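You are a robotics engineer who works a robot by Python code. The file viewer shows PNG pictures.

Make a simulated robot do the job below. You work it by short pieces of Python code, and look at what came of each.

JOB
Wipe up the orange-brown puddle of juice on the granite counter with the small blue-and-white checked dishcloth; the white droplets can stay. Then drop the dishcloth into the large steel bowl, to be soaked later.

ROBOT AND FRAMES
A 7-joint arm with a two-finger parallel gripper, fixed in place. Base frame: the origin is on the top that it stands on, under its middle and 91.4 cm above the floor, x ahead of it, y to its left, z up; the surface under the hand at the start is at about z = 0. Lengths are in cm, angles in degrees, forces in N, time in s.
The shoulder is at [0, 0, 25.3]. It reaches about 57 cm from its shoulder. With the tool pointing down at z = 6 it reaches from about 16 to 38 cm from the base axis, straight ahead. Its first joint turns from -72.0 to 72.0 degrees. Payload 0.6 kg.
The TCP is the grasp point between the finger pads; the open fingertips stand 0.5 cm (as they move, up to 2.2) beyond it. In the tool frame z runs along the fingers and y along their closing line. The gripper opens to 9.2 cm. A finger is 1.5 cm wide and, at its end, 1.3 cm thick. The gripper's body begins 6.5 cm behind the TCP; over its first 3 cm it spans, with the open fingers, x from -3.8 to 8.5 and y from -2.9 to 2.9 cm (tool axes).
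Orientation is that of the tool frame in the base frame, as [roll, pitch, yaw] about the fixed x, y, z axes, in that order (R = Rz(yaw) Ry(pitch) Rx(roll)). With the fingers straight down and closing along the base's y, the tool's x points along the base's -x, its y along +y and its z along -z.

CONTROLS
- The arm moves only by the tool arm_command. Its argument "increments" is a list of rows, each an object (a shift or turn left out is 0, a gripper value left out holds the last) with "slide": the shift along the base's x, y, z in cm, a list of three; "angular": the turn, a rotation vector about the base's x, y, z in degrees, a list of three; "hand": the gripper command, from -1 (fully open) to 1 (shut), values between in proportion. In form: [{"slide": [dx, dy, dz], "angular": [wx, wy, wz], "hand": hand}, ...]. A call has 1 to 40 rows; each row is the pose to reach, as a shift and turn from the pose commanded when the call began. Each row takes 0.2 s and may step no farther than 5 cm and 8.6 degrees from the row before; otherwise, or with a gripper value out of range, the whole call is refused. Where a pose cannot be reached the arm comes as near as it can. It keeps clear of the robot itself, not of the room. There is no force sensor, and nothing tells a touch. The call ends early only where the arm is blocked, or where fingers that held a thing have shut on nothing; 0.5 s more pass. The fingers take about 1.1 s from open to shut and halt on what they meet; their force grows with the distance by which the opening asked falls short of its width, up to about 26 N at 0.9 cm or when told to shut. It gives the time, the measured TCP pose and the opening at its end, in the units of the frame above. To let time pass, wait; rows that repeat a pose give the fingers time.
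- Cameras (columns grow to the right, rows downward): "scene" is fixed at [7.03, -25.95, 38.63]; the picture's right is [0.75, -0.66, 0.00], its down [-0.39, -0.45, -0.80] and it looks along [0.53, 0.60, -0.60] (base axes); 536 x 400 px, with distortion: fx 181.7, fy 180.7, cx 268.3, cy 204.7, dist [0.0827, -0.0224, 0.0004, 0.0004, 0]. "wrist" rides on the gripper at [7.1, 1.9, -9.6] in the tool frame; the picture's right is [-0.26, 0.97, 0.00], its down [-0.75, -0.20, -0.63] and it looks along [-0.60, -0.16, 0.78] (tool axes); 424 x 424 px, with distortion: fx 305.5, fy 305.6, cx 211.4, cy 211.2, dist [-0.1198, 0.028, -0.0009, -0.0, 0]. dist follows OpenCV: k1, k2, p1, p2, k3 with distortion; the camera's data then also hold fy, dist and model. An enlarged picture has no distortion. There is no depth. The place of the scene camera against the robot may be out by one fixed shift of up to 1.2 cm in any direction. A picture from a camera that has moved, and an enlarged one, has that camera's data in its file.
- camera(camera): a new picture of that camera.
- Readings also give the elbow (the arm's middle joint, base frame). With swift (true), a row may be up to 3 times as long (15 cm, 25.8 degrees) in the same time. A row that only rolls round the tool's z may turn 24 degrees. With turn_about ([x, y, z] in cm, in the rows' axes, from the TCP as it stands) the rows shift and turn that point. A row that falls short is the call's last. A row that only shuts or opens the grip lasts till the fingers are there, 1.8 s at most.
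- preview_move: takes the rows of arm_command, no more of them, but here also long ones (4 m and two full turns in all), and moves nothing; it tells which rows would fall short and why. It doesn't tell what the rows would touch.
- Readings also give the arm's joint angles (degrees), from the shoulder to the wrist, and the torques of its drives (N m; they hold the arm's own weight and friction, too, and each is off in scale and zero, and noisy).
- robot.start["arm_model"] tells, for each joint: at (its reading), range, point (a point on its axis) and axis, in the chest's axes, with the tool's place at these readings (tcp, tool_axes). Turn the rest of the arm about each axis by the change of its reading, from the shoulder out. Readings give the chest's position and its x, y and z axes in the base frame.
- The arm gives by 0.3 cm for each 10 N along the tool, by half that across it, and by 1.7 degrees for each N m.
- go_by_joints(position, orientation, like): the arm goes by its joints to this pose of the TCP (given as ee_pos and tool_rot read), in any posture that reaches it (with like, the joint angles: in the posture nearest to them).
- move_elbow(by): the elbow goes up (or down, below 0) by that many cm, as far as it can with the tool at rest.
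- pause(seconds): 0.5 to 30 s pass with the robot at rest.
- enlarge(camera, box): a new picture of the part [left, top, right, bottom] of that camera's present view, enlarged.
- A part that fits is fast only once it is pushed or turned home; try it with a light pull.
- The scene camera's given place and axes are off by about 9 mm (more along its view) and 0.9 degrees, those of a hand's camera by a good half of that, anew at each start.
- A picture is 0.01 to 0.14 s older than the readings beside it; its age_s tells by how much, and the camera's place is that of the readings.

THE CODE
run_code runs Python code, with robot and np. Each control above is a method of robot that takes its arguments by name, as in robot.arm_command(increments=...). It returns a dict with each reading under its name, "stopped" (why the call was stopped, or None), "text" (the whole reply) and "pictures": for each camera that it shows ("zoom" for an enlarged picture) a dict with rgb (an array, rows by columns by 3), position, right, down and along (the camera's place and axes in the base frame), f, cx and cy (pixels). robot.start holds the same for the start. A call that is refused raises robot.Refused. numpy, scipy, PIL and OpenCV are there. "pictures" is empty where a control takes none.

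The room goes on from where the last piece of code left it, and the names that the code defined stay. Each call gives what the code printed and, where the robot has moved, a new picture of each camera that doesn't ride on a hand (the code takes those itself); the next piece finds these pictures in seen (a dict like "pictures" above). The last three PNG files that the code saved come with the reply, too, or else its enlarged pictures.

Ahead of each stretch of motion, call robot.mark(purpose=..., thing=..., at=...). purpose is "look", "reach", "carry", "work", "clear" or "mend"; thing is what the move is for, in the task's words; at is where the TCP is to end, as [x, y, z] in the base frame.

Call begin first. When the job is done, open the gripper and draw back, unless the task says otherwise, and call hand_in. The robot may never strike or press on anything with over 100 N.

Request:
begin()

```text
The code runs in /workdir/runs/start0.
time_s: 0.0
ee_pos: [11.02, 17.02, 31.5]
tool_rot: [179.9, 0.0, -179.9]
finger_gap: 9.2
joint angles: [-49.9, -0.9, 7.5, 80.5, 1.1, 100.2, 56.3]
joint torques: [-0.01, -2.54, -0.01, -2.11, 0.0, -0.01, 0.03]
elbow: [0.85, 1.73, 44.29]
chest position: [-0.02, -0.05, 25.43]
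chest axes: [[1.0, -0.0002, 0.0], [0.0002, 1.0, 0.0], [0.0, 0.0, 1.0]]
at 0 s; pictures: scene
```

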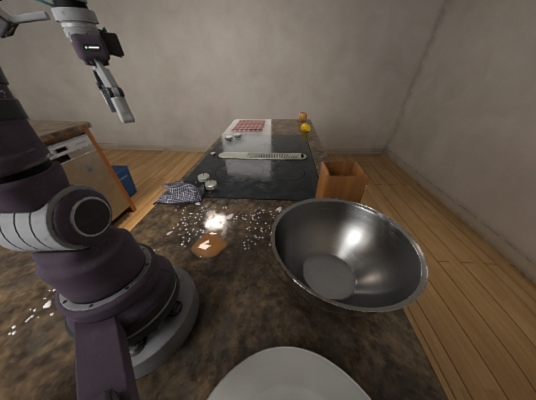

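```python
from PIL import Image
import cv2
print(robot.start.keys())
print(robot.start['arm_model'])
w=robot.camera(camera='wrist')
print(w['text'])
p=w['pictures']['wrist']
print({k:v for k,v in p.items() if k!='rgb'})
Image.fromarray(p['rgb']).resize((848,848),Image.LANCZOS).save('w0.png')
w0=p
z=robot.enlarge(camera='scene',box=[140,150,290,280])
z0=z['pictures']['zoom'];print({k:v for k,v in z0.items() if k!='rgb'}, z0['rgb'].shape)
Image.fromarray(z0['rgb']).save('z0.png')
z=robot.enlarge(camera='scene',box=[130,100,450,340])
z1=z['pictures']['zoom']
Image.fromarray(z1['rgb']).save('z1.png')
```

```text
dict_keys(['stopped', 'text', 'time_s', 'ee_pos', 'tool_rot', 'finger_gap', 'joint angles', 'joint torques', 'elbow', 'chest position', 'chest axes', 'pictures', 'arm_model'])
{'at': [-49.88, -0.88, 7.5, 80.45, 1.07, 100.24, 56.32], 'range': [[-69.0, 69.0], [-84.0, 118.0], [-147.0, 147.0], [2.0, 147.0], [-84.0, 84.0], [-115.0, 115.0], [-172.0, 172.0]], 'point': [[0.0, 0.0, -10.3], [0.0, 0.0, 0.0], [-0.06, -0.07, 5.7], [1.03, 1.68, 19.03], [8.38, 13.18, 23.84], [10.95, 17.03, 24.69], [10.95, 17.05, 18.89]], 'axis': [[0.0, 0.0, -1.0], [-0.7647, 0.6444, 0.0], [-0.0099, -0.0118, 0.9999], [-0.8422, 0.5391, -0.002], [0.0992, 0.1513, -0.9835], [-0.8322, 0.5545, 0.0014], [0.0007, 0.0035, -1.0]], 'slides': [False, False, False, False, False, False, False], 'tcp': [10.96, 17.1, 6.29], 'tool_axes': [[-1.0, -0.0001, -0.0007], [-0.0001, 1.0, 0.0035], [0.0007, 0.0035, -1.0]]}
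taken
{'position': array([ 3.85, 18.83, 41.45]), 'right': array([0.2626, 0.9649, 0.0042]), 'down': array([ 0.7525, -0.2075,  0.625 ]), 'along': array([ 0.604 , -0.1609, -0.7806]), 'f': 305.5, 'cx': 211.4, 'cy': 211.2, 'fy': 305.6, 'dist': array([-0.1198,  0.028 , -0.0009, -0.    ,  0.    ]), 'model': 'radial', 'age_s': 0.112}
{'position': array([  7.03, -25.95,  38.63]), 'right': array([ 0.7524, -0.6587,  0.    ]), 'down': array([-0.3942, -0.4503, -0.8012]), 'along': array([ 0.5277,  0.6028, -0.5984]), 'f': 556.5, 'cx': 424.8, 'cy': 166.9, 'age_s': 0.136} (396, 536, 3)
at 0 s; pictures: w0.png, z0.png, z1.png
```

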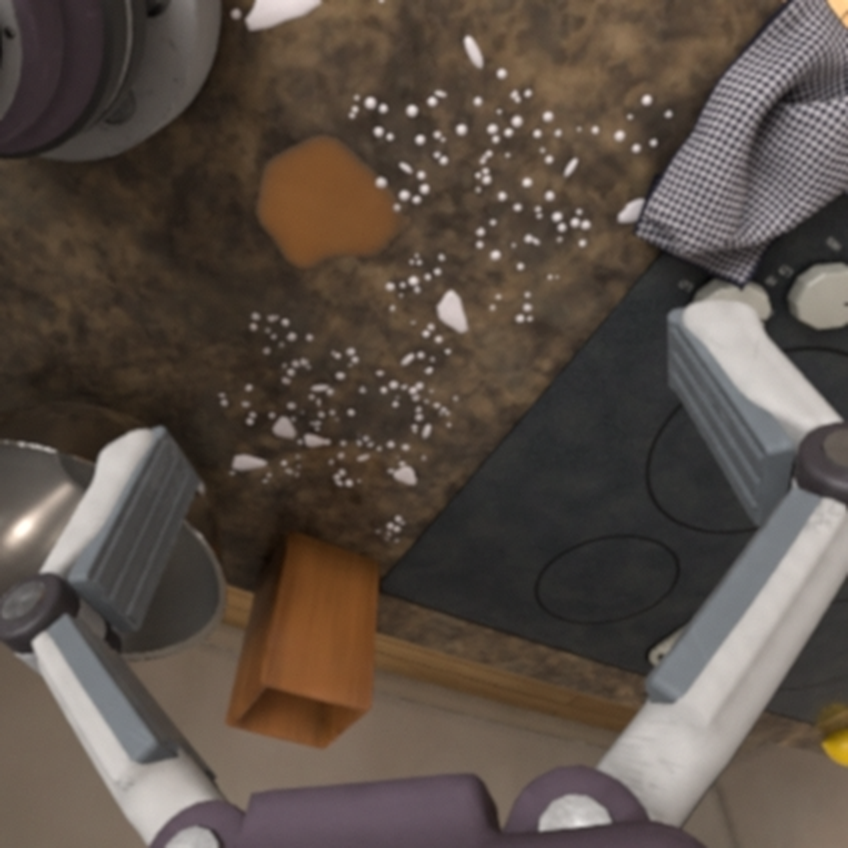

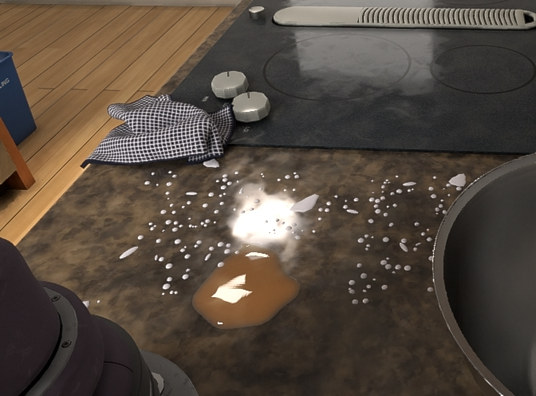

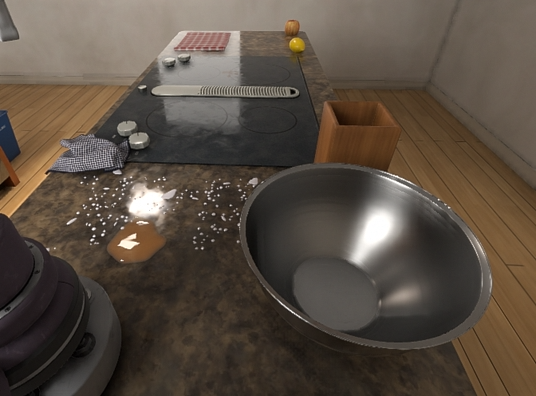

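```python
def Kd(p):
    K=np.array([[p['f'],0,p['cx']],[0,p.get('fy',p['f']),p['cy']],[0,0,1.]])
    d=np.array(p.get('dist',np.zeros(5)),float)
    return K,d
def Rc(p): return np.array([p['right'],p['down'],p['along']],float)
def ray(p,uv):
    K,d=Kd(p)
    n=cv2.undistortPointsIter(np.array([[uv]],float),K,d,None,None,(cv2.TERM_CRITERIA_COUNT|cv2.TERM_CRITERIA_EPS,100,1e-9))[0,0]
    v=Rc(p).T@np.array([n[0],n[1],1]);return v/np.linalg.norm(v)
def onz(p,uv,z=0):
    v=ray(p,uv);o=np.array(p['position']);return o+v*(z-o[2])/v[2]
def proj(p,P):
    K,d=Kd(p);P=np.asarray(P,float).reshape(-1,3)
    c=(P-np.array(p['position']))@Rc(p).T
    x=c[:,0]/c[:,2];y=c[:,1]/c[:,2];r2=x*x+y*y
    k=1+d[0]*r2+d[1]*r2*r2
    xd=x*k+2*d[2]*x*y+d[3]*(r2+2*x*x);yd=y*k+d[2]*(r2+2*y*y)+2*d[3]*x*y
    uv=np.stack([K[0,0]*xd+K[0,2],K[1,1]*yd+K[1,2]],1)
    uv[(c[:,2]<=0)|(r2>3.3)]=-1e4
    return uv
def tri(obs):
    A=np.zeros((3,3));b=np.zeros(3)
    for p,uv in obs:
        v=ray(p,uv);M=np.eye(3)-np.outer(v,v);A+=M;b+=M@np.array(p['position'])
    X=np.linalg.solve(A,b)
    return X,[round(float(np.linalg.norm(np.cross(X-np.array(p['position']),ray(p,uv)))),2) for p,uv in obs]
def ortho(p,x0,x1,y0,y1,z=0,s=15,grid=5):
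    # up = +x, left = +y
    H=int((x1-x0)*s);W=int((y1-y0)*s)
    xs=x1-np.arange(H)/s;ys=y1-np.arange(W)/s
    X,Y=np.meshgrid(xs,ys,indexing='ij')
    uv=proj(p,np.stack([X,Y,np.full_like(X,z)],-1)).reshape(H,W,2).astype(np.float32)
    im=cv2.remap(np.ascontiguousarray(p['rgb']),uv[...,0],uv[...,1],cv2.INTER_CUBIC)
    if grid:
        ov=im.copy()
        for x in range(int(np.ceil(x0/grid))*grid,int(x1)+1,grid):
            r=int((x1-x)*s);cv2.line(ov,(0,r),(W,r),(0,255,0),1);cv2.putText(im,str(x),(2,r-2),0,.45,(255,255,0),1);cv2.putText(ov,str(x),(2,r-2),0,.45,(255,255,0),1)
        for y in range(int(np.ceil(y0/grid))*grid,int(y1)+1,grid):
            c=int((y1-y)*s);cv2.line(ov,(c,0),(c,H),(0,255,0),1);cv2.putText(im,str(y),(c+2,12),0,.45,(255,255,0),1);cv2.putText(ov,str(y),(c+2,12),0,.45,(255,255,0),1)
        im=cv2.addWeighted(im,.7,ov,.3,0)
    return im
def save(a,n,k=1):
    im=Image.fromarray(a)
    if k!=1: im=im.resize((int(im.width*k),int(im.height*k)),Image.LANCZOS)
    im.save(n)
s0=robot.start['pictures']['scene']
save(np.hstack([ortho(w0,-5,45,-10,45,s=13),ortho(z0,-5,45,-10,45,s=13)]),'o.png')
z2=robot.enlarge(camera='scene',box=[145,160,230,222])['pictures']['zoom'];save(z2['rgb'],'z2.png',2)
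z3=robot.enlarge(camera='wrist',box=[274,0,424,170])['pictures']['zoom'];save(z3['rgb'],'z3.png',2)
```

```text
at 0 s; pictures: o.png, z2.png, z3.png
```

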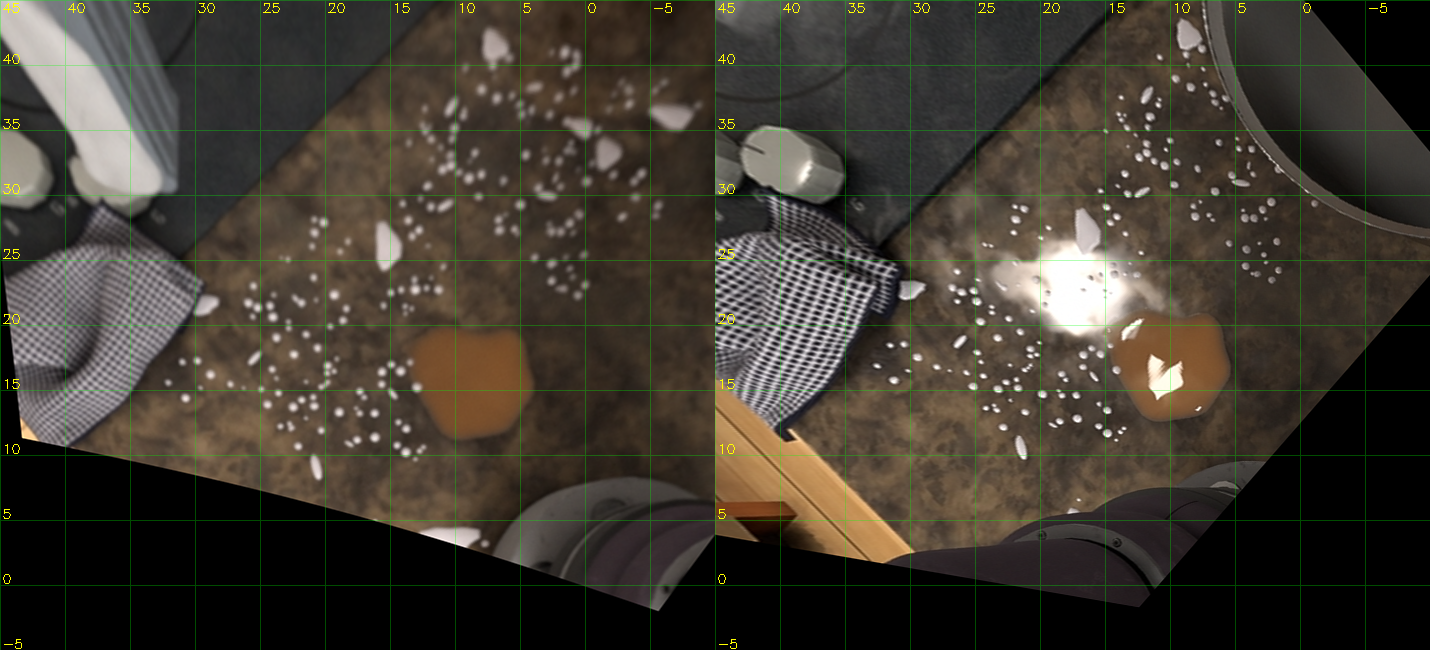

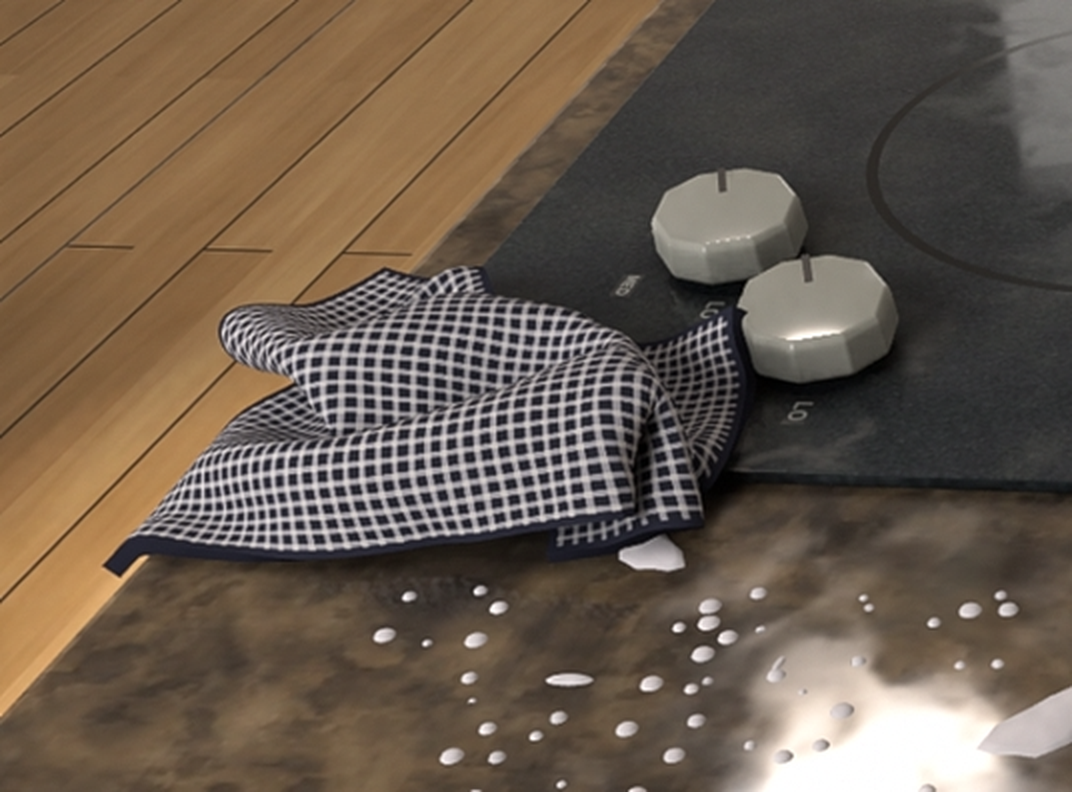

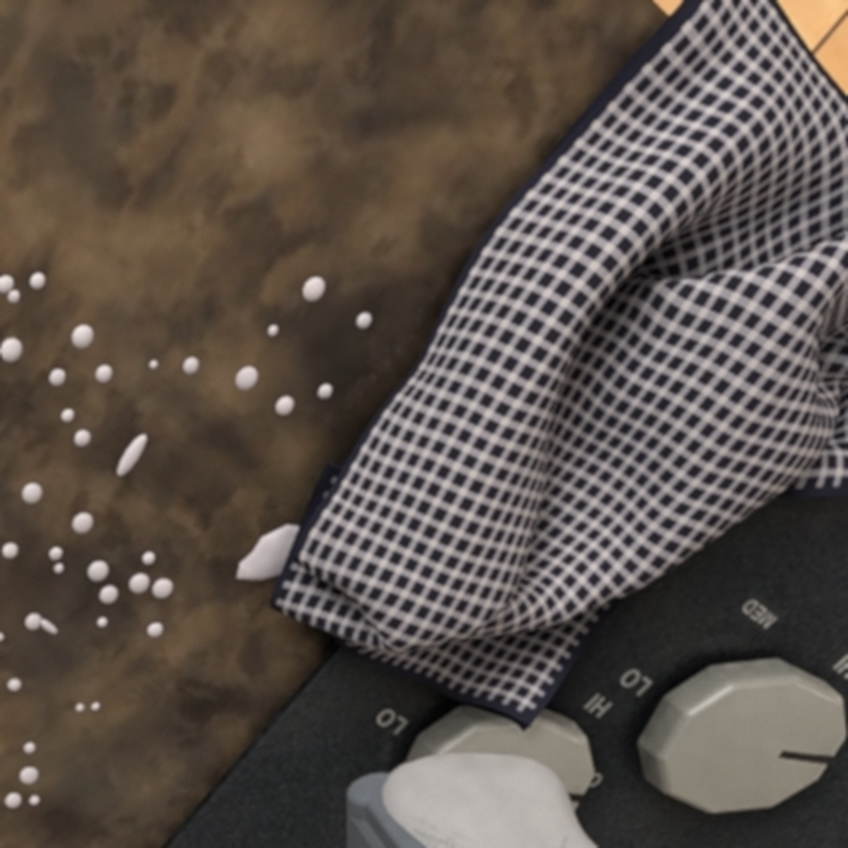

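```python
zw=robot.enlarge(camera='wrist',box=[100,0,360,260])['pictures']['zoom'];save(zw['rgb'],'zw.png',2)
from scipy import ndimage as ndi
from scipy.optimize import least_squares
from scipy.spatial.transform import Rotation as Rot
def blobs(p,th=140,amin=3,amax=60):
    g=p['rgb'][...,2].astype(float)
    l,n=ndi.label(g>th);out=[]
    for i in range(1,n+1):
        m=l==i
        if amin<=m.sum()<=amax:
            r,c=ndi.center_of_mass(m);out.append((c,r))
    return np.array(out)
bw=blobs(zw);bs=blobs(z0,th=120)
Pw=np.array([onz(zw,u,.1) for u in bw]);Ps=np.array([onz(z0,u,.1) for u in bs])
ok=lambda P:(P[:,0]>8)&(P[:,0]<43)&(P[:,1]<33)&(P[:,1]>-5)&(P[:,0]+P[:,1]<52)
bw,Pw=bw[ok(Pw)],Pw[ok(Pw)];bs,Ps=bs[ok(Ps)],Ps[ok(Ps)]
from scipy.spatial import cKDTree
A=np.array([[1,0],[0,1],[-1.2,-1.3]])
for it in range(10):
    Q=np.c_[Ps[:,:2],np.ones(len(Ps))]@A
    d,i=cKDTree(Pw[:,:2]).query(Q);m=d<(0.6 if it<4 else .25)
    A=np.linalg.lstsq(np.c_[Ps[m,:2],np.ones(m.sum())],Pw[i[m],:2],rcond=None)[0]
print(A,m.sum(),len(Ps),d[m].mean())
MS,MW=bs[m],bw[i[m]]
print(np.array([tri([(z0,a),(zw,b)])[0] for a,b in zip(MS,MW)]).round(1)[::5])
print([tri([(z0,a),(zw,b)])[1] for a,b in zip(MS,MW)][::5])
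zb=robot.enlarge(camera='scene',box=[40,220,240,390])['pictures']['zoom'];save(zb['rgb'],'zb.png',2)
zb2=robot.enlarge(camera='wrist',box=[0,0,140,140])['pictures']['zoom'];save(zb2['rgb'],'zb2.png',2)
```

```text
[[ 1.02500486 -0.01389242]
 [ 0.00216991  1.03446661]
 [-1.75648329 -1.26369593]] 95 139 0.043763965278296166
[[17.8 31.   0.2]
 [25.3 22.8  0.6]
 [22.8 24.   0.4]
 [36.4 10.6  1. ]
 [37.6  8.3  1.2]
 [19.5 23.8  0.4]
 [29.3 14.2  0.9]
 [32.1 10.6  1.1]
 [18.3 22.4  0.5]
 [16.4 23.8  0.4]
 [18.7 20.6  0.5]
 [17.4 19.8  0.6]
 [16.8 19.9  0.5]
 [15.1 21.   0.6]
 [12.5 20.4  0.5]
 [29.7  3.5  1.2]
 [16.9 14.3  0.8]
 [11.8 17.6  0.7]
 [11.4 14.6  0.8]]
[[0.59, 0.59], [0.46, 0.46], [0.5, 0.5], [0.38, 0.38], [0.32, 0.32], [0.56, 0.56], [0.39, 0.39], [0.39, 0.39], [0.59, 0.59], [0.62, 0.62], [0.6, 0.6], [0.61, 0.61], [0.63, 0.63], [0.65, 0.65], [0.69, 0.69], [0.4, 0.4], [0.62, 0.62], [0.7, 0.7], [0.73, 0.73]]
at 0 s; pictures: zw.png, zb.png, zb2.png
```

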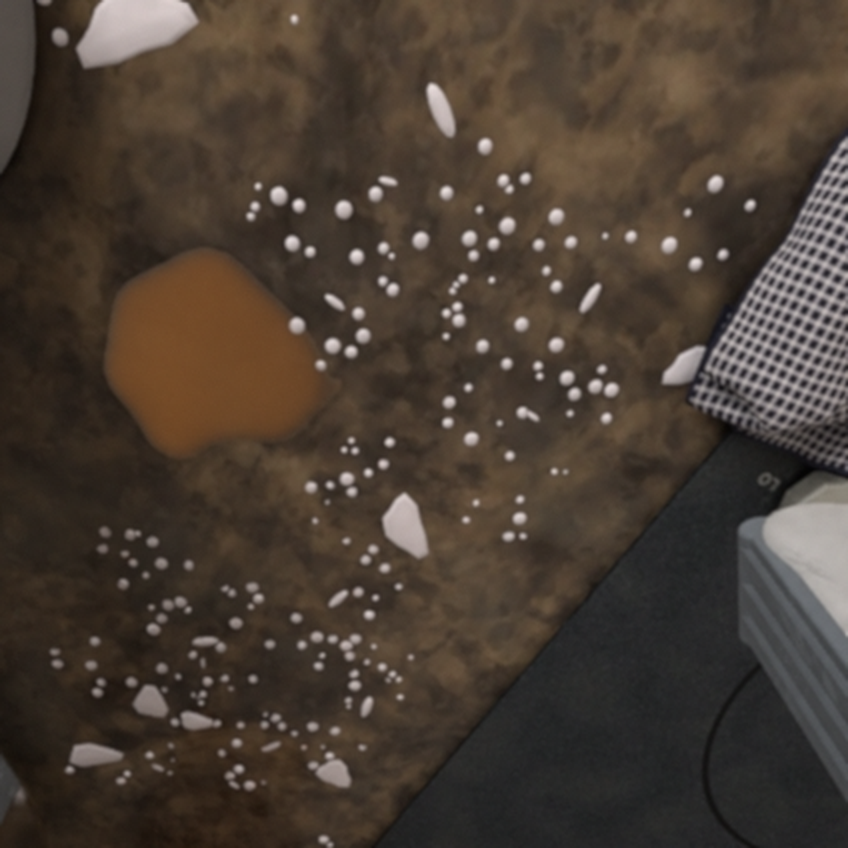

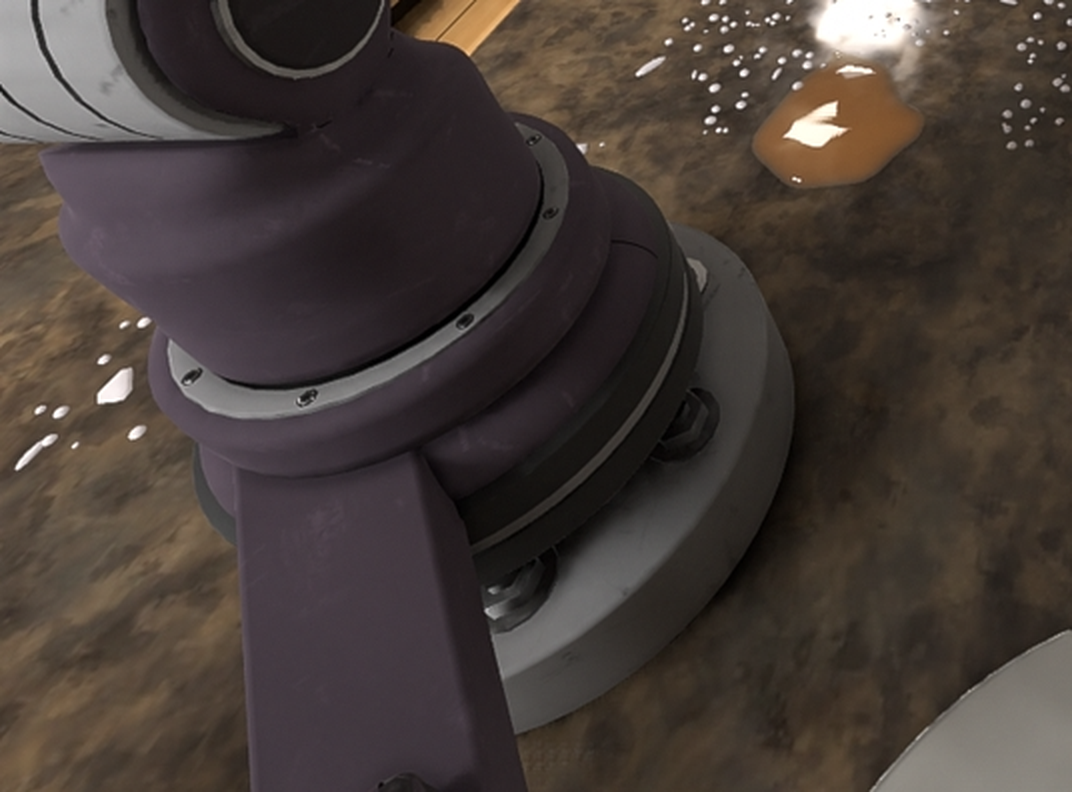

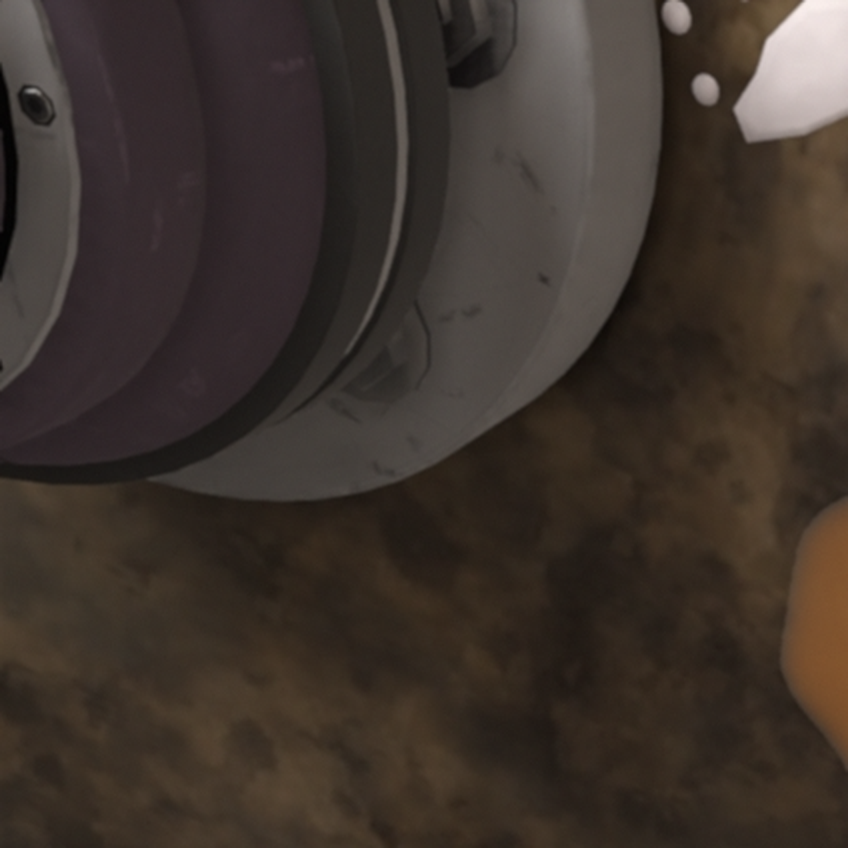

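```python
def corr(p,c,kind):
    q=dict(p);R=Rc(p)
    # enlarged pictures keep the parent's axes; corrections in camera axes
    q['position']=np.array(p['position'])+R.T@c[:3]
    R2=Rot.from_rotvec(np.radians(c[3:6])).as_matrix()@R
    q['right'],q['down'],q['along']=R2
    return q
def res(x):
    a=corr(z0,x[:6],'s');b=corr(zw,x[6:],'w')
    r=[(onz(a,u,.1)-onz(b,v,.1))[:2]/.08 for u,v in zip(MS,MW)]
    return np.r_[np.ravel(r),x[:3]/.8,x[3:6]/.55,x[6:9]/.3,x[9:]/.3]
sol=least_squares(res,np.zeros(12),loss='soft_l1');print(sol.x.round(2))
CS,CW=sol.x[:6],sol.x[6:]
S=lambda p:corr(p,CS,'s');W=lambda p:corr(p,CW,'w')
h=lambda u,v:((u+.5)/2-.5,(v+.5)/2-.5)
for n,a,b in [('corner by knob',(742,310),(527,727)),('front corner',(703,525),(274,603)),('under corner',(551,561),(329,464)),('knob2 centre',(724,191),(782,755)),('apex',(650,365),(400,645)),('LO',(800,411),(391,721)),('valley',(335,432),(632,280)),('MED',(628,286),(759,612))]:
    X,e=tri([(S(z2),h(*a)),(W(z3),h(*b))]);print(n,X.round(1),e)
# puddle outline
im=zw['rgb'].astype(int);m=(im[...,0]-im[...,2]>60)&(im[...,0]>95)
l,n=ndi.label(ndi.binary_opening(m,iterations=2));m=l==l[175,105]
c=max(cv2.findContours(m.astype(np.uint8),0,1)[0],key=len)[:,0]
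PUD=np.array([onz(W(zw),u,.1) for u in c.astype(float)]);print(PUD.min(0),PUD.max(0),PUD.mean(0),np.hypot(*PUD[:,:2].T).min(),np.hypot(*PUD[:,:2].T).max())
save(z1['rgb'],'z1.png',2)
zc=robot.enlarge(camera='wrist',box=[0,190,200,390])['pictures']['zoom'];save(zc['rgb'],'zc.png',2)
save(np.vstack([np.hstack([ortho(W(z3),8,34,27,51,z=z,s=18),ortho(S(z2),8,34,27,51,z=z,s=18)]) for z in (1.5,3.5)]),'o.png')
```

```text
[ 0.49  0.48 -2.34  0.37  0.41 -0.51  0.15 -0.15  0.21 -0.03 -0.06 -0.02]
corner by knob [28.2 36.3  2.5] [0.03, 0.03]
front corner [23.1 29.4  0.3] [0.08, 0.08]
under corner [19.3 31.2 -0. ] [0.01, 0.01]
knob2 centre [31.4 44.3  2.4] [0.0, 0.0]
apex [23.5 31.8  4.4] [0.18, 0.18]
LO [28.  32.9  0.5] [0.0, 0.0]
valley [16.1 38.3  2.2] [0.23, 0.23]
MED [27.3 44.   0.4] [0.02, 0.02]
[11.67212717  4.77914915  0.1       ] [19.28863069 13.13676418  0.1       ] [15.67745374  8.95069465  0.1       ] 14.045063307217287 22.38437376913628
at 0 s; pictures: z1.png, zc.png, o.png
```

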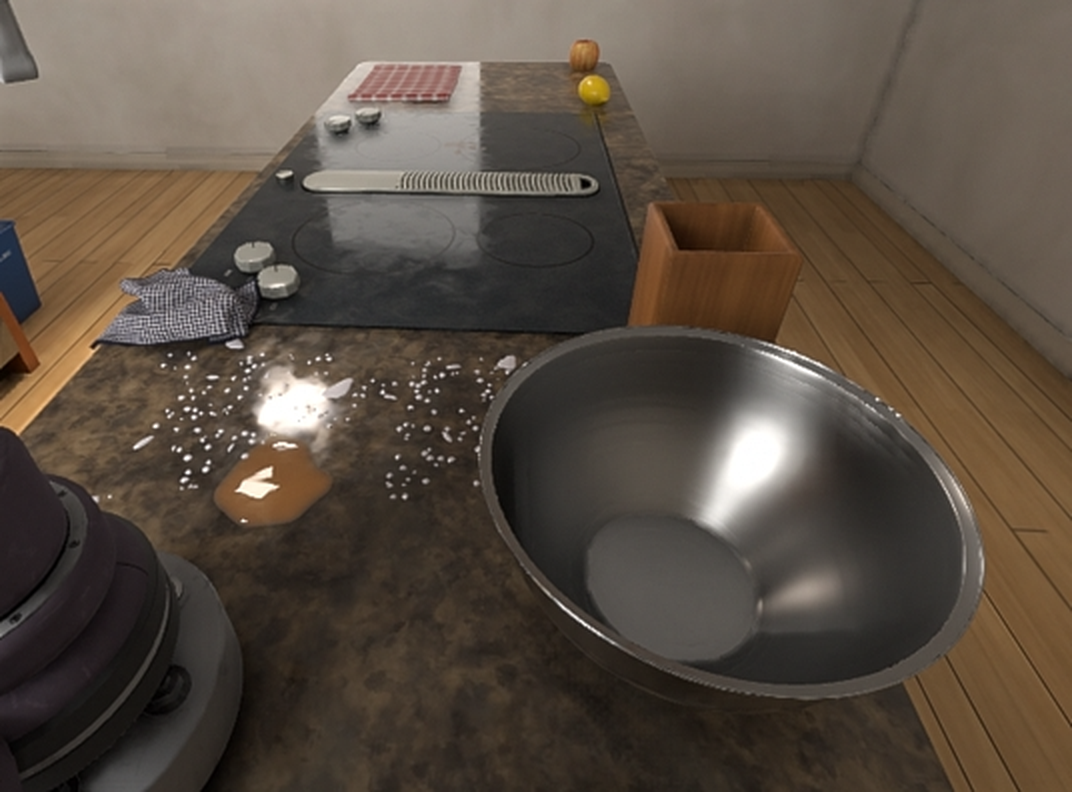

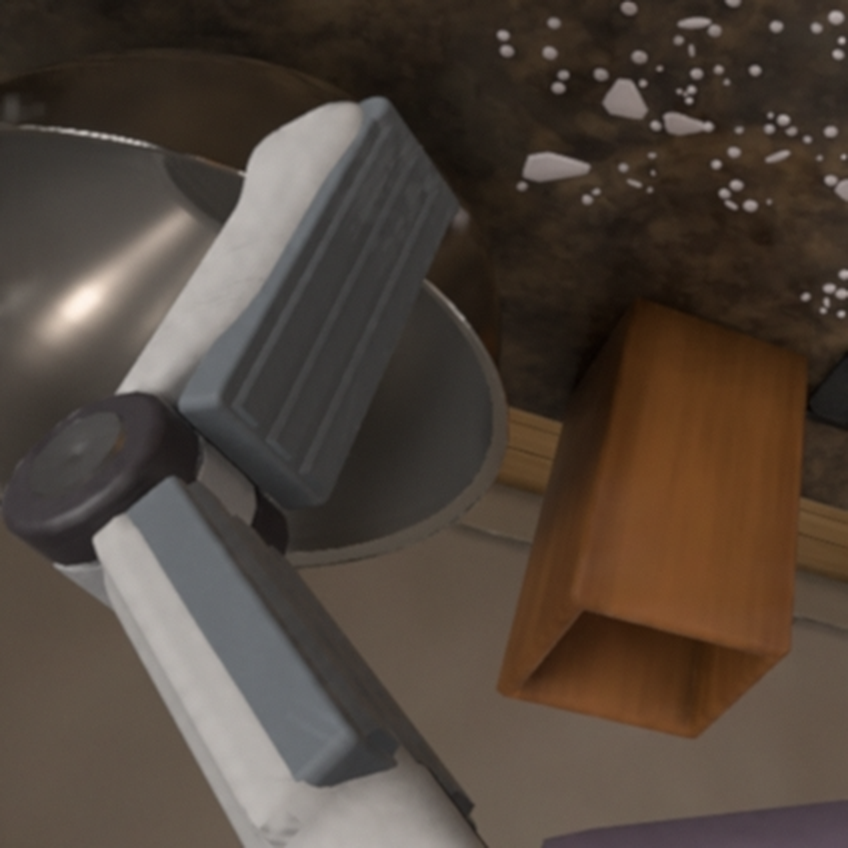

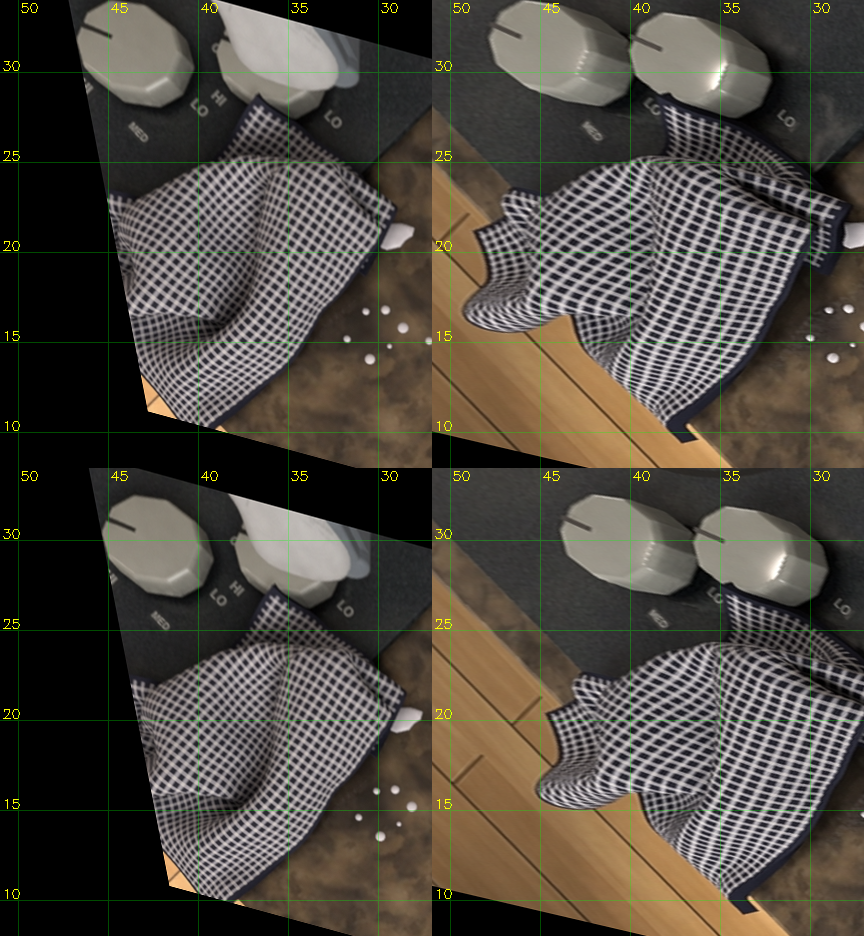

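```python
rs=[(479,455),(492,402),(540,355),(600,331),(670,325),(760,341),(850,379),(930,438),(972,505),(984,570),(965,632),(905,682),(810,698),(700,682),(610,640),(540,583),(495,515)]
rw=[(0,125),(100,133),(200,155),(440,286),(490,350),(508,430),(480,500),(400,548),(310,567)]
def rb(x):
    P=[onz(S(z1),h(*u),x[2]) for u in rs]+[onz(W(zc),h(*u),x[2]) for u in rw]
    return [np.hypot(*(p[:2]-x[:2]))-x[3] for p in P]
b=least_squares(rb,[30,-10,10,14]);print('bowl',b.x.round(1),np.round(b.fun,1));BOWL=b.x
print('box',tri([(S(z1),h(668,251)),(W(zc),h(574,598))]),tri([(S(z1),h(647,203)),(W(zc),h(791,652))]),tri([(S(z1),h(803,253)),(W(zc),h(498,692))]))
def Rtool(xdir,lean=0,az=0):
    a=np.radians(xdir);x=np.array([np.cos(a),np.sin(a),0]);z=np.array([0,0,-1.]);R=np.stack([x,np.cross(z,x),z],1)
    b=np.radians(az);ax=np.array([np.sin(b),-np.cos(b),0])
    return Rot.from_rotvec(ax*np.radians(lean))*Rot.from_matrix(R)
cmd={'p':np.array([11.0,17.0,31.5]),'R':Rtool(180)}
def rows_of(poses):
    out=[]
    for q in poses:
        r={'slide':[float(v) for v in np.array(q[0])-cmd['p']],'angular':[float(v) for v in (q[1]*cmd['R'].inv()).as_rotvec(degrees=True)]}
        if len(q)>2 and q[2] is not None:r['hand']=float(q[2])
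        out.append(r)
    return out
Rg=Rtool(172,16,38);print(Rg.as_matrix().round(2))
G=np.array([19.2,37,2.8]);PG=G-10*Rg.as_matrix()[:,2]
Rw=Rtool(110)
print(robot.preview_move(increments=rows_of([(PG,Rg),(G,Rg),(G+[-2,-4,17],Rg),([18,10,18],Rw),([18,10,3],Rw),([13,7,3],Rw),([12,11,3],Rw),([16,4,3],Rw),([20,8,28],Rw),([30,-12,27],Rtool(90)),([30,-12,18],Rtool(90))]))['text'])
```

```text
bowl [ 32.6 -18.2  12.8  13.4] [ 0.1  0.1 -0.1 -0.   0.  -0.1  0.   0.3  0.  -0.1 -0.1  0.  -0.   0.
 -0.  -0.  -0.1 -0.  -0.   0.1  0.1  0.1 -0.2 -0.1 -0.1  0.1]
box (array([45.31921079, -5.71302051, 16.65271668]), [0.04, 0.04]) (array([52.44955794,  1.29524715, 16.3457628 ]), [0.1, 0.1]) (array([ 52.52597967, -12.85982592,  16.5803173 ]), [0.15, 0.15])
[[-0.97  0.12  0.22]
 [ 0.16  0.97  0.17]
 [-0.19  0.2  -0.96]]
every row is in reach
at 0 s; pictures: scene
```

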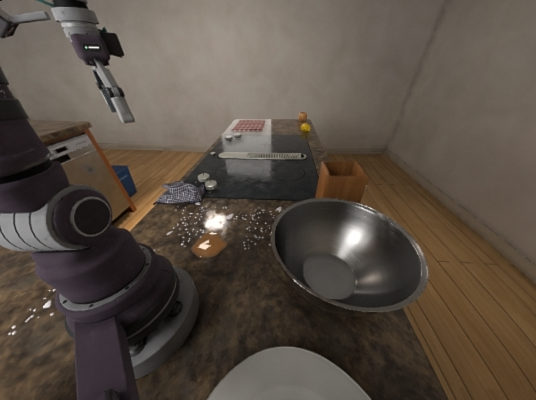

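```python
from scipy.interpolate import PchipInterpolator, CubicSpline
def path(wps,v=3.0,w=6.0,n=None):
    # smooth path through waypoints (pos,R); v cm and w deg per row at most
    P=np.array([cmd['p']]+[np.array(q[0],float) for q in wps])
    V=np.array([np.zeros(3)]+[(q[1]*cmd['R'].inv()).as_rotvec(degrees=True) for q in wps])
    d=np.maximum(np.linalg.norm(np.diff(P,axis=0),axis=1)/v,np.linalg.norm(np.diff(V,axis=0),axis=1)/w)
    t=np.r_[0,np.cumsum(d)]
    f=PchipInterpolator(t,np.c_[P,V])
    if n is None:n=int(np.ceil(t[-1]+2.5))
    sp=np.minimum(1,np.minimum(np.arange(n)+.7,np.arange(n)[::-1]+.7)/2.7)
    u=np.cumsum(sp)/sp.sum()*t[-1]
    return [(x[:3],Rot.from_rotvec(x[3:],degrees=True)*cmd['R']) for x in f(u)]
def run(poses):
    r=robot.arm_command(increments=rows_of(poses))
    if r['stopped'] is None: cmd['p']=np.array(poses[-1][0],float);cmd['R']=poses[-1][1]
    else: print('STOPPED',r['stopped'])
    print(r['text']);print('cmd',cmd['p'].round(2),cmd['R'].as_euler('xyz',degrees=True).round(1))
    return r
robot.mark(purpose='reach',thing='small blue-and-white checked dishcloth',at=[float(v) for v in G])
r=run(path([(PG,Rg)]))
w1=robot.camera(camera='wrist')['pictures']['wrist'];save(w1['rgb'],'w1.png',2)
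z4=robot.enlarge(camera='scene',box=[120,110,260,220])['pictures']['zoom'];save(z4['rgb'],'z4.png',2)
save(np.hstack([ortho(W(w1),8,34,27,51,z=2.5,s=22),ortho(W(z3),8,34,27,51,z=2.5,s=22)]),'o.png')
```

```text
time_s: 3.4
ee_pos: [16.96, 35.6, 12.67]
tool_rot: [167.9, 11.2, 171.0]
finger_gap: 9.2
joint angles: [-67.9, 52.4, 6.9, 59.0, 23.4, 52.3, 58.6]
joint torques: [0.38, -5.42, -0.09, -2.52, -0.03, -0.12, -0.02]
elbow: [5.77, 15.13, 35.33]
joints allow a turn about the tool's z of: [160.0, -230.0]
chest position: [-0.02, -0.05, 25.43]
chest axes: [[1.0, 0.0, 0.0], [0.0, 1.0, 0.0], [0.0, 0.0, 1.0]]
cmd [17.03 35.3  12.41] [168.3  11.  170.9]
at 3 s; pictures: scene, w1.png, z4.png, o.png
```

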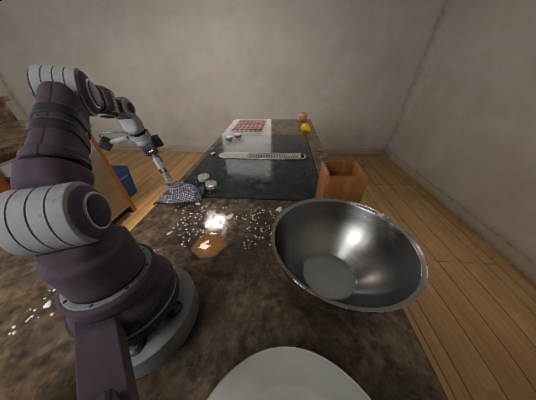

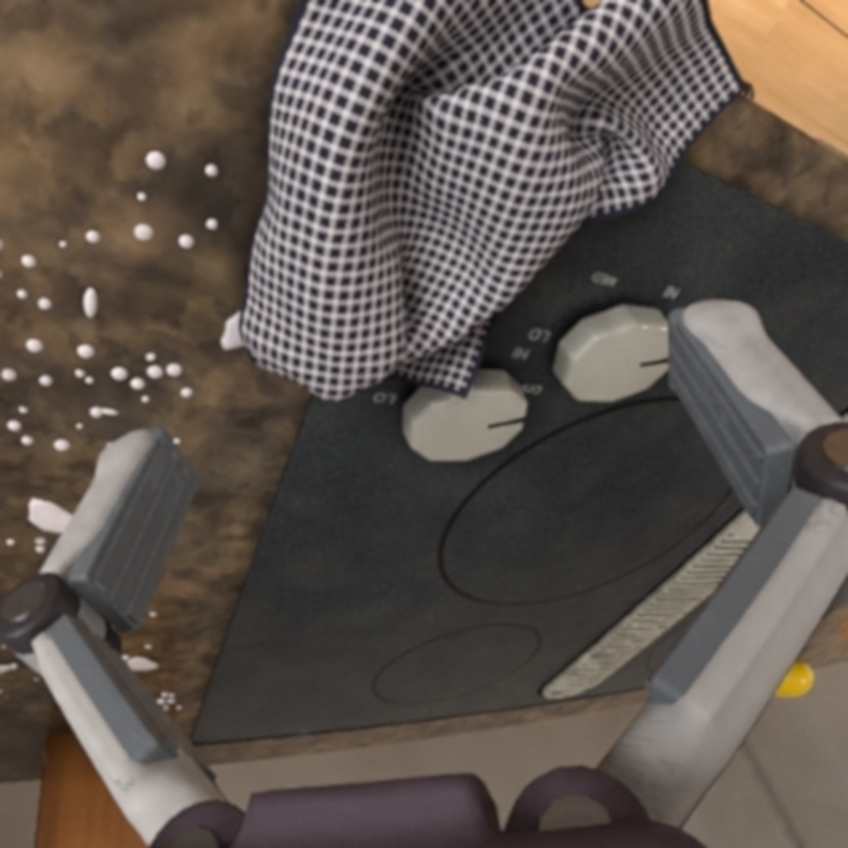

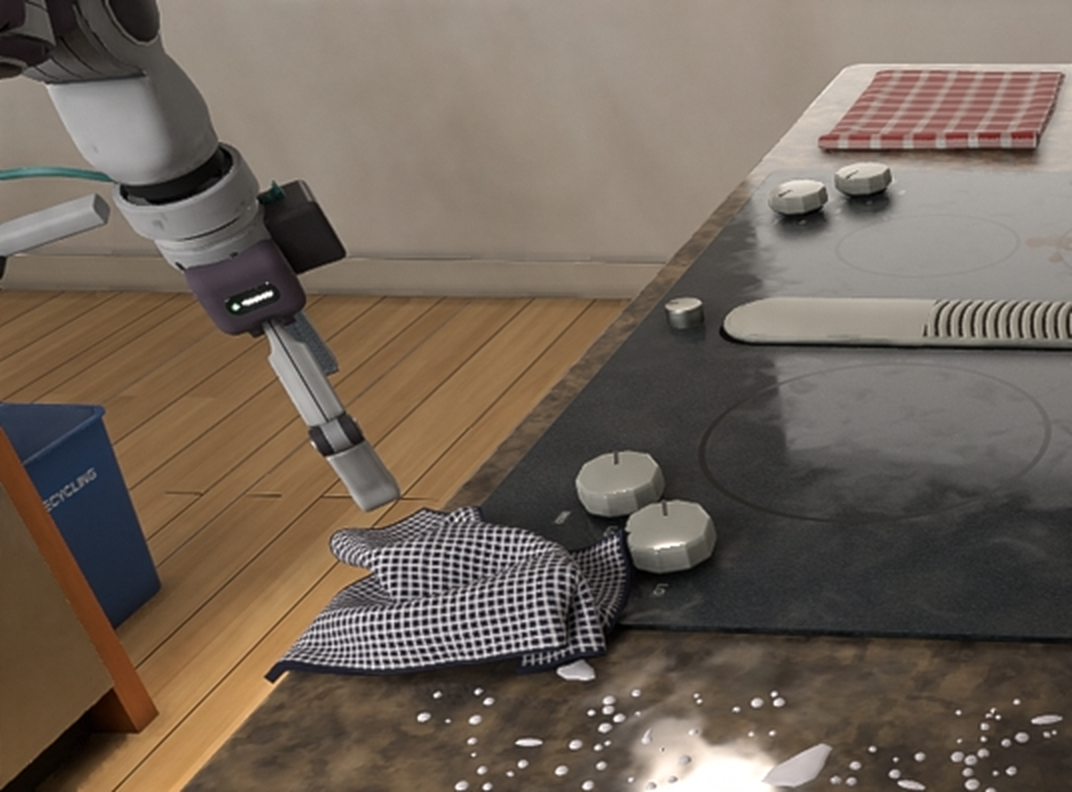

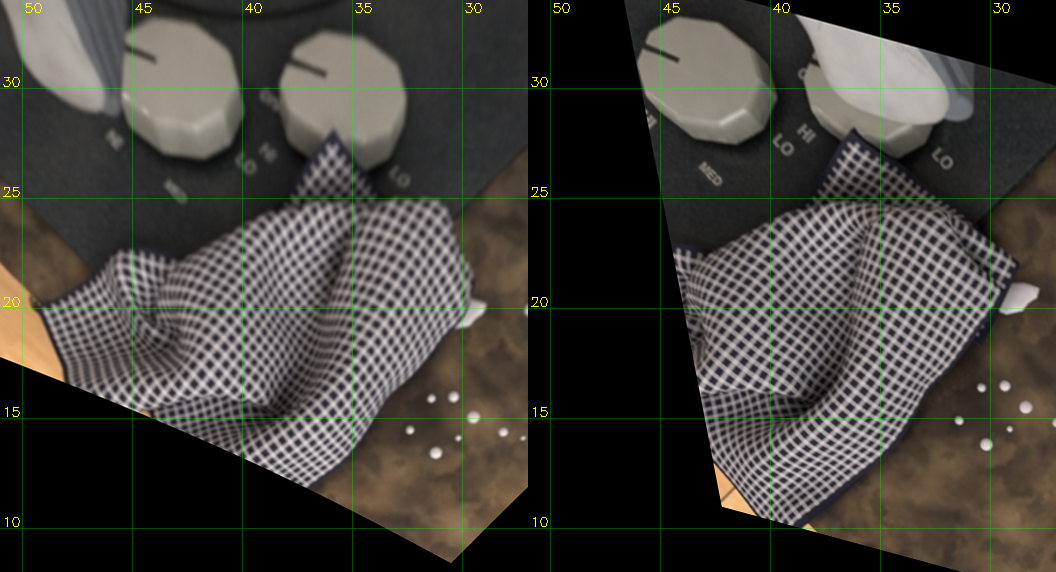

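```python
z5=robot.enlarge(camera='wrist',box=[100,0,390,260])['pictures']['zoom']
b1=blobs(w1,th=130,amax=120);P1=np.array([onz(W(w1),u,.1) for u in b1])
bw=blobs(zw);P0=np.array([onz(W(zw),u,.1) for u in bw])
d,i=cKDTree(P0[:,:2]).query(P1[:,:2]);m=(d<.5)&(b1[:,0]<110)&(b1[:,1]<225)
print(m.sum(),(P1[m]-P0[i[m]]).mean(0),(P1[m]-P0[i[m]]).std(0))
M1,M0=b1[m],bw[i[m]]
def res2(x):
    a=corr(w1,x[6:],'w');b=corr(zw,x[6:],'w')
    r=[(onz(a,u,.1)-onz(b,v,.1))[:2]/.3 for u,v in zip(M1,M0)]
    return np.r_[res(x),np.ravel(r)]
sol=least_squares(res2,sol.x,loss='soft_l1');print(sol.x.round(2));CS,CW=sol.x[:6],sol.x[6:]
print(np.array([tri([(W(w1),a),(W(zw),b)])[0] for a,b in zip(M1,M0)]).mean(0))
zs=np.arange(0,6,.1);sc=[]
def nrm(im):
    g=im.mean(2);g=g-ndi.gaussian_filter(g,4);return g/np.sqrt(ndi.gaussian_filter(g*g,6)+9)
for z in zs:
    a,b,c=[nrm(ortho(p,8,30,27,51,z=z,s=14,grid=0)) for p in (W(z5),W(z3),S(z2))]
    sc.append(ndi.gaussian_filter(a*b,7))
sc=np.array(sc);Hm=zs[sc.argmax(0)]
print('    ',' '.join('%4d'%y for y in range(47,29,-1)))
for x in range(25,13,-1):print('%4d'%x,' '.join('%4.1f'%Hm[(30-x)*14,(51-y)*14] for y in range(47,29,-1)))
```

```text
5 [ 4.08029333e-03 -1.65174543e-01  1.42108547e-15] [2.75054765e-01 2.22959739e-01 2.84217094e-15]
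[ 0.43  0.5  -2.2   0.39  0.42 -0.51  0.15 -0.24  0.32 -0.01 -0.01  0.02]
[18.92344515 27.02996754  0.1781092 ]
       47   46   45   44   43   42   41   40   39   38   37   36   35   34   33   32   31   30
  25  0.0  0.6  1.9  4.9  5.3  0.6  0.0  1.2  2.2  2.2  3.0  3.1  2.9  0.3  1.6  1.6  1.4  2.0
  24  0.7  1.1  2.2  0.1  0.4  0.7  1.0  0.1  0.1  3.0  3.7  5.8  2.8  2.2  0.3  1.7  0.1  0.2
  23  1.6  0.9  0.8  2.1  0.5  0.8  0.0  0.0  0.0  3.8  4.4  5.8  1.3  2.2  3.5  3.5  0.2  1.6
  22  2.7  1.0  1.0  2.2  1.5  0.7  0.9  0.0  4.0  4.5  5.1  4.5  3.6  5.0  5.1  3.4  3.1  4.2
  21  2.5  0.9  1.1  2.5  1.5  0.5  0.8  0.7  5.0  0.1  4.4  5.0  3.5  4.9  5.0  4.9  0.0  3.7
  20  2.5  0.6  0.7  2.1  2.6  0.4  4.4  5.2  5.0  0.3  2.0  3.0  3.4  1.6  4.8  0.2  0.0  2.0
  19  0.0  0.6  0.9  0.0  1.3  1.6  4.5  1.1  0.6  0.4  1.9  4.5  1.1  4.7  4.6  0.1  2.1  4.0
  18  0.0  0.9  1.2  1.3  1.4  1.4  4.6  4.4  0.6  0.5  1.9  0.7  0.9  4.5  1.1  2.0  2.2  4.1
  17  1.7  0.0  0.1  0.6  0.9  0.8  4.5  4.2  3.4  1.9  3.0  0.5  4.3  1.1  2.1  2.1  2.1  0.2
  16  0.0  0.1  0.3  0.4  0.5  4.4  4.4  3.9  3.2  1.7  1.7  4.1  4.1  1.0  1.6  5.8  5.9  5.9
  15  1.4  0.2  0.3  0.5  2.1  0.9  1.0  1.0  1.2  1.4  3.9  4.0  1.6  1.5  5.3  1.9  1.9  5.9
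  14  0.0  0.0  0.4  0.6  2.2  0.2  0.5  0.8  3.4  3.6  3.7  5.8  1.6  1.6  5.9  5.9  1.9  1.9
at 3 s; pictures: 017_zoom.png
```

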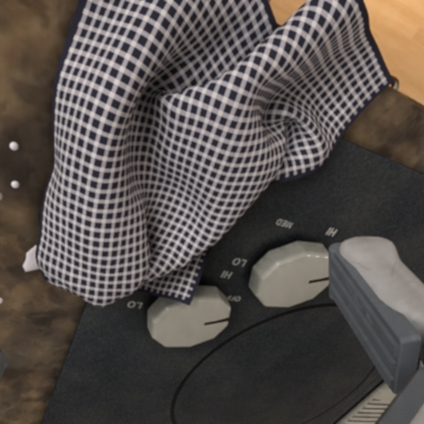

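```python
sc2=[]
for z in zs:
    a,b,c=[ortho(p,8,30,27,51,z=z,s=14,grid=0) for p in (W(z5),W(z3),S(z2))]
    sc2.append(ndi.gaussian_filter(nrm(a)*nrm(b),4.5))
sc2=np.array(sc2)
ims=[]
for c0 in [(18.5,39.6),(20,39),(21.5,38.4)]:
    ss=np.arange(-9,7,.1);u=np.array([np.cos(np.radians(66)),np.sin(np.radians(66))])
    XY=np.array(c0)+ss[:,None]*u
    sec=sc2[:,((30-XY[:,0])*14).astype(int),((51-XY[:,1])*14).astype(int)][::-1]
    im=cv2.resize((np.clip(sec,0,1)**2*255).astype(np.uint8),None,fx=5,fy=5);im=np.dstack([im]*3)
    for s in range(-9,7):cv2.line(im,((s+9)*50,0),((s+9)*50,300),(0,90,0));cv2.putText(im,str(s),((s+9)*50,12),0,.45,(255,255,0))
    for z in range(6):cv2.line(im,(0,297-z*50),(800,297-z*50),(0,90,0) if z else (255,0,0))
    ims.append(im)
save(np.vstack(ims),'sec.png')
Rg=Rtool(156,20,52);G=np.array([19.9,38.5,3.8])
print(robot.preview_move(increments=rows_of([(G+[-.2,-.3,5],Rg),(G,Rg),(G+[0,0,-.4],Rg)]))['text'])
```

```text
every row is in reach
at 3 s; pictures: scene, sec.png
```

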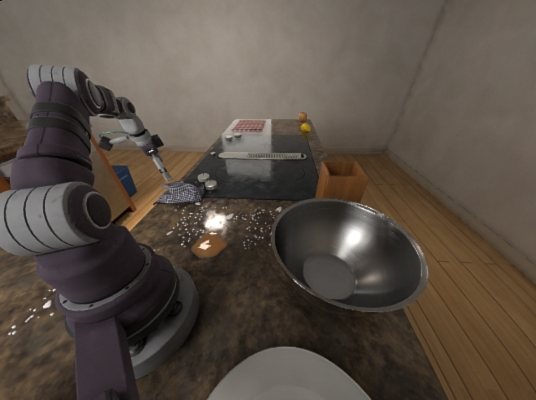

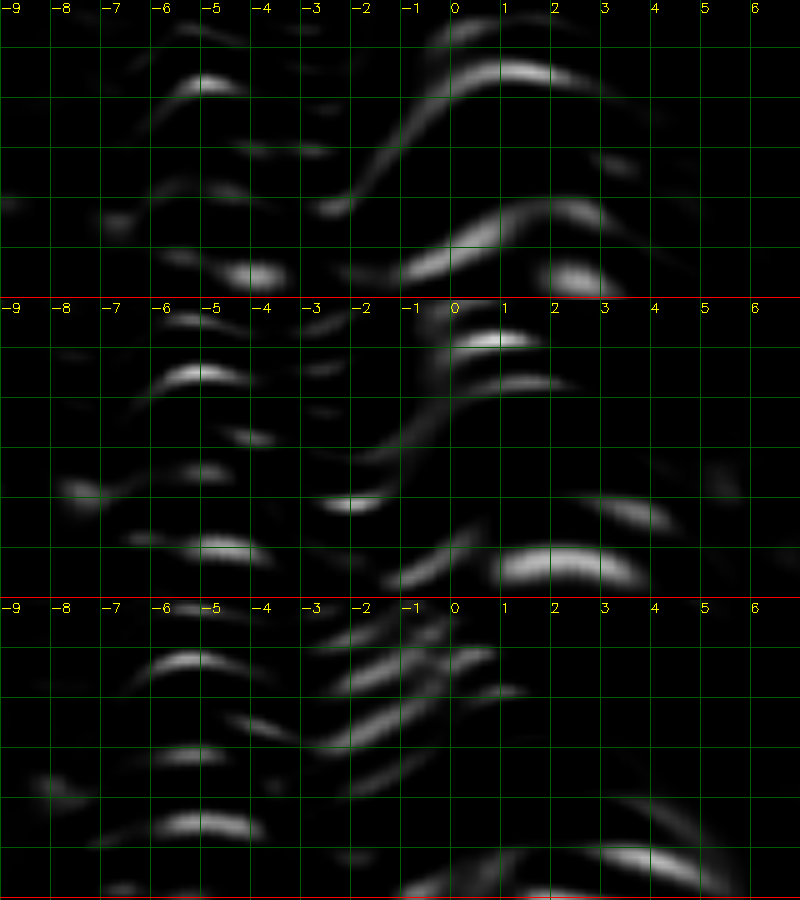

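```python
Rg=Rtool(157,21,52);G=np.array([19.5,39.0,3.6])
ps=path([([19.0,38.4,8.0],Rtool(159,20,51)),(G,Rg)],v=2.0,w=5)
ps=[(p,R,-0.62) for p,R in ps]
t=robot.preview_move(increments=rows_of(ps))['text'];print(t)
if 'every row' in t:
    robot.mark(purpose='reach',thing='small blue-and-white checked dishcloth',at=[float(v) for v in G])
    r=run(ps)
    w2=robot.camera(camera='wrist')['pictures']['wrist'];save(w2['rgb'],'w2.png',2)
    z4=robot.enlarge(camera='scene',box=[135,145,235,220])['pictures']['zoom'];save(z4['rgb'],'z4.png',2)
```

```text
every row is in reach
time_s: 5.4
ee_pos: [19.51, 39.24, 3.67]
tool_rot: [159.5, 5.3, 156.3]
finger_gap: 7.48
joint angles: [-65.8, 81.4, 8.8, 30.5, 19.5, 45.6, 71.5]
joint torques: [-0.06, -6.16, 0.02, -2.4, -0.1, -0.35, 0.05]
elbow: [7.71, 17.43, 26.26]
joints allow a turn about the tool's z of: [110.0, -290.0]
chest position: [-0.02, -0.05, 25.43]
chest axes: [[1.0, 0.0, 0.0], [0.0, 1.0, 0.0], [0.0, 0.0, 1.0]]
cmd [19.5 39.   3.6] [159.7   5.3 156. ]
at 5 s; pictures: scene, w2.png, z4.png
```

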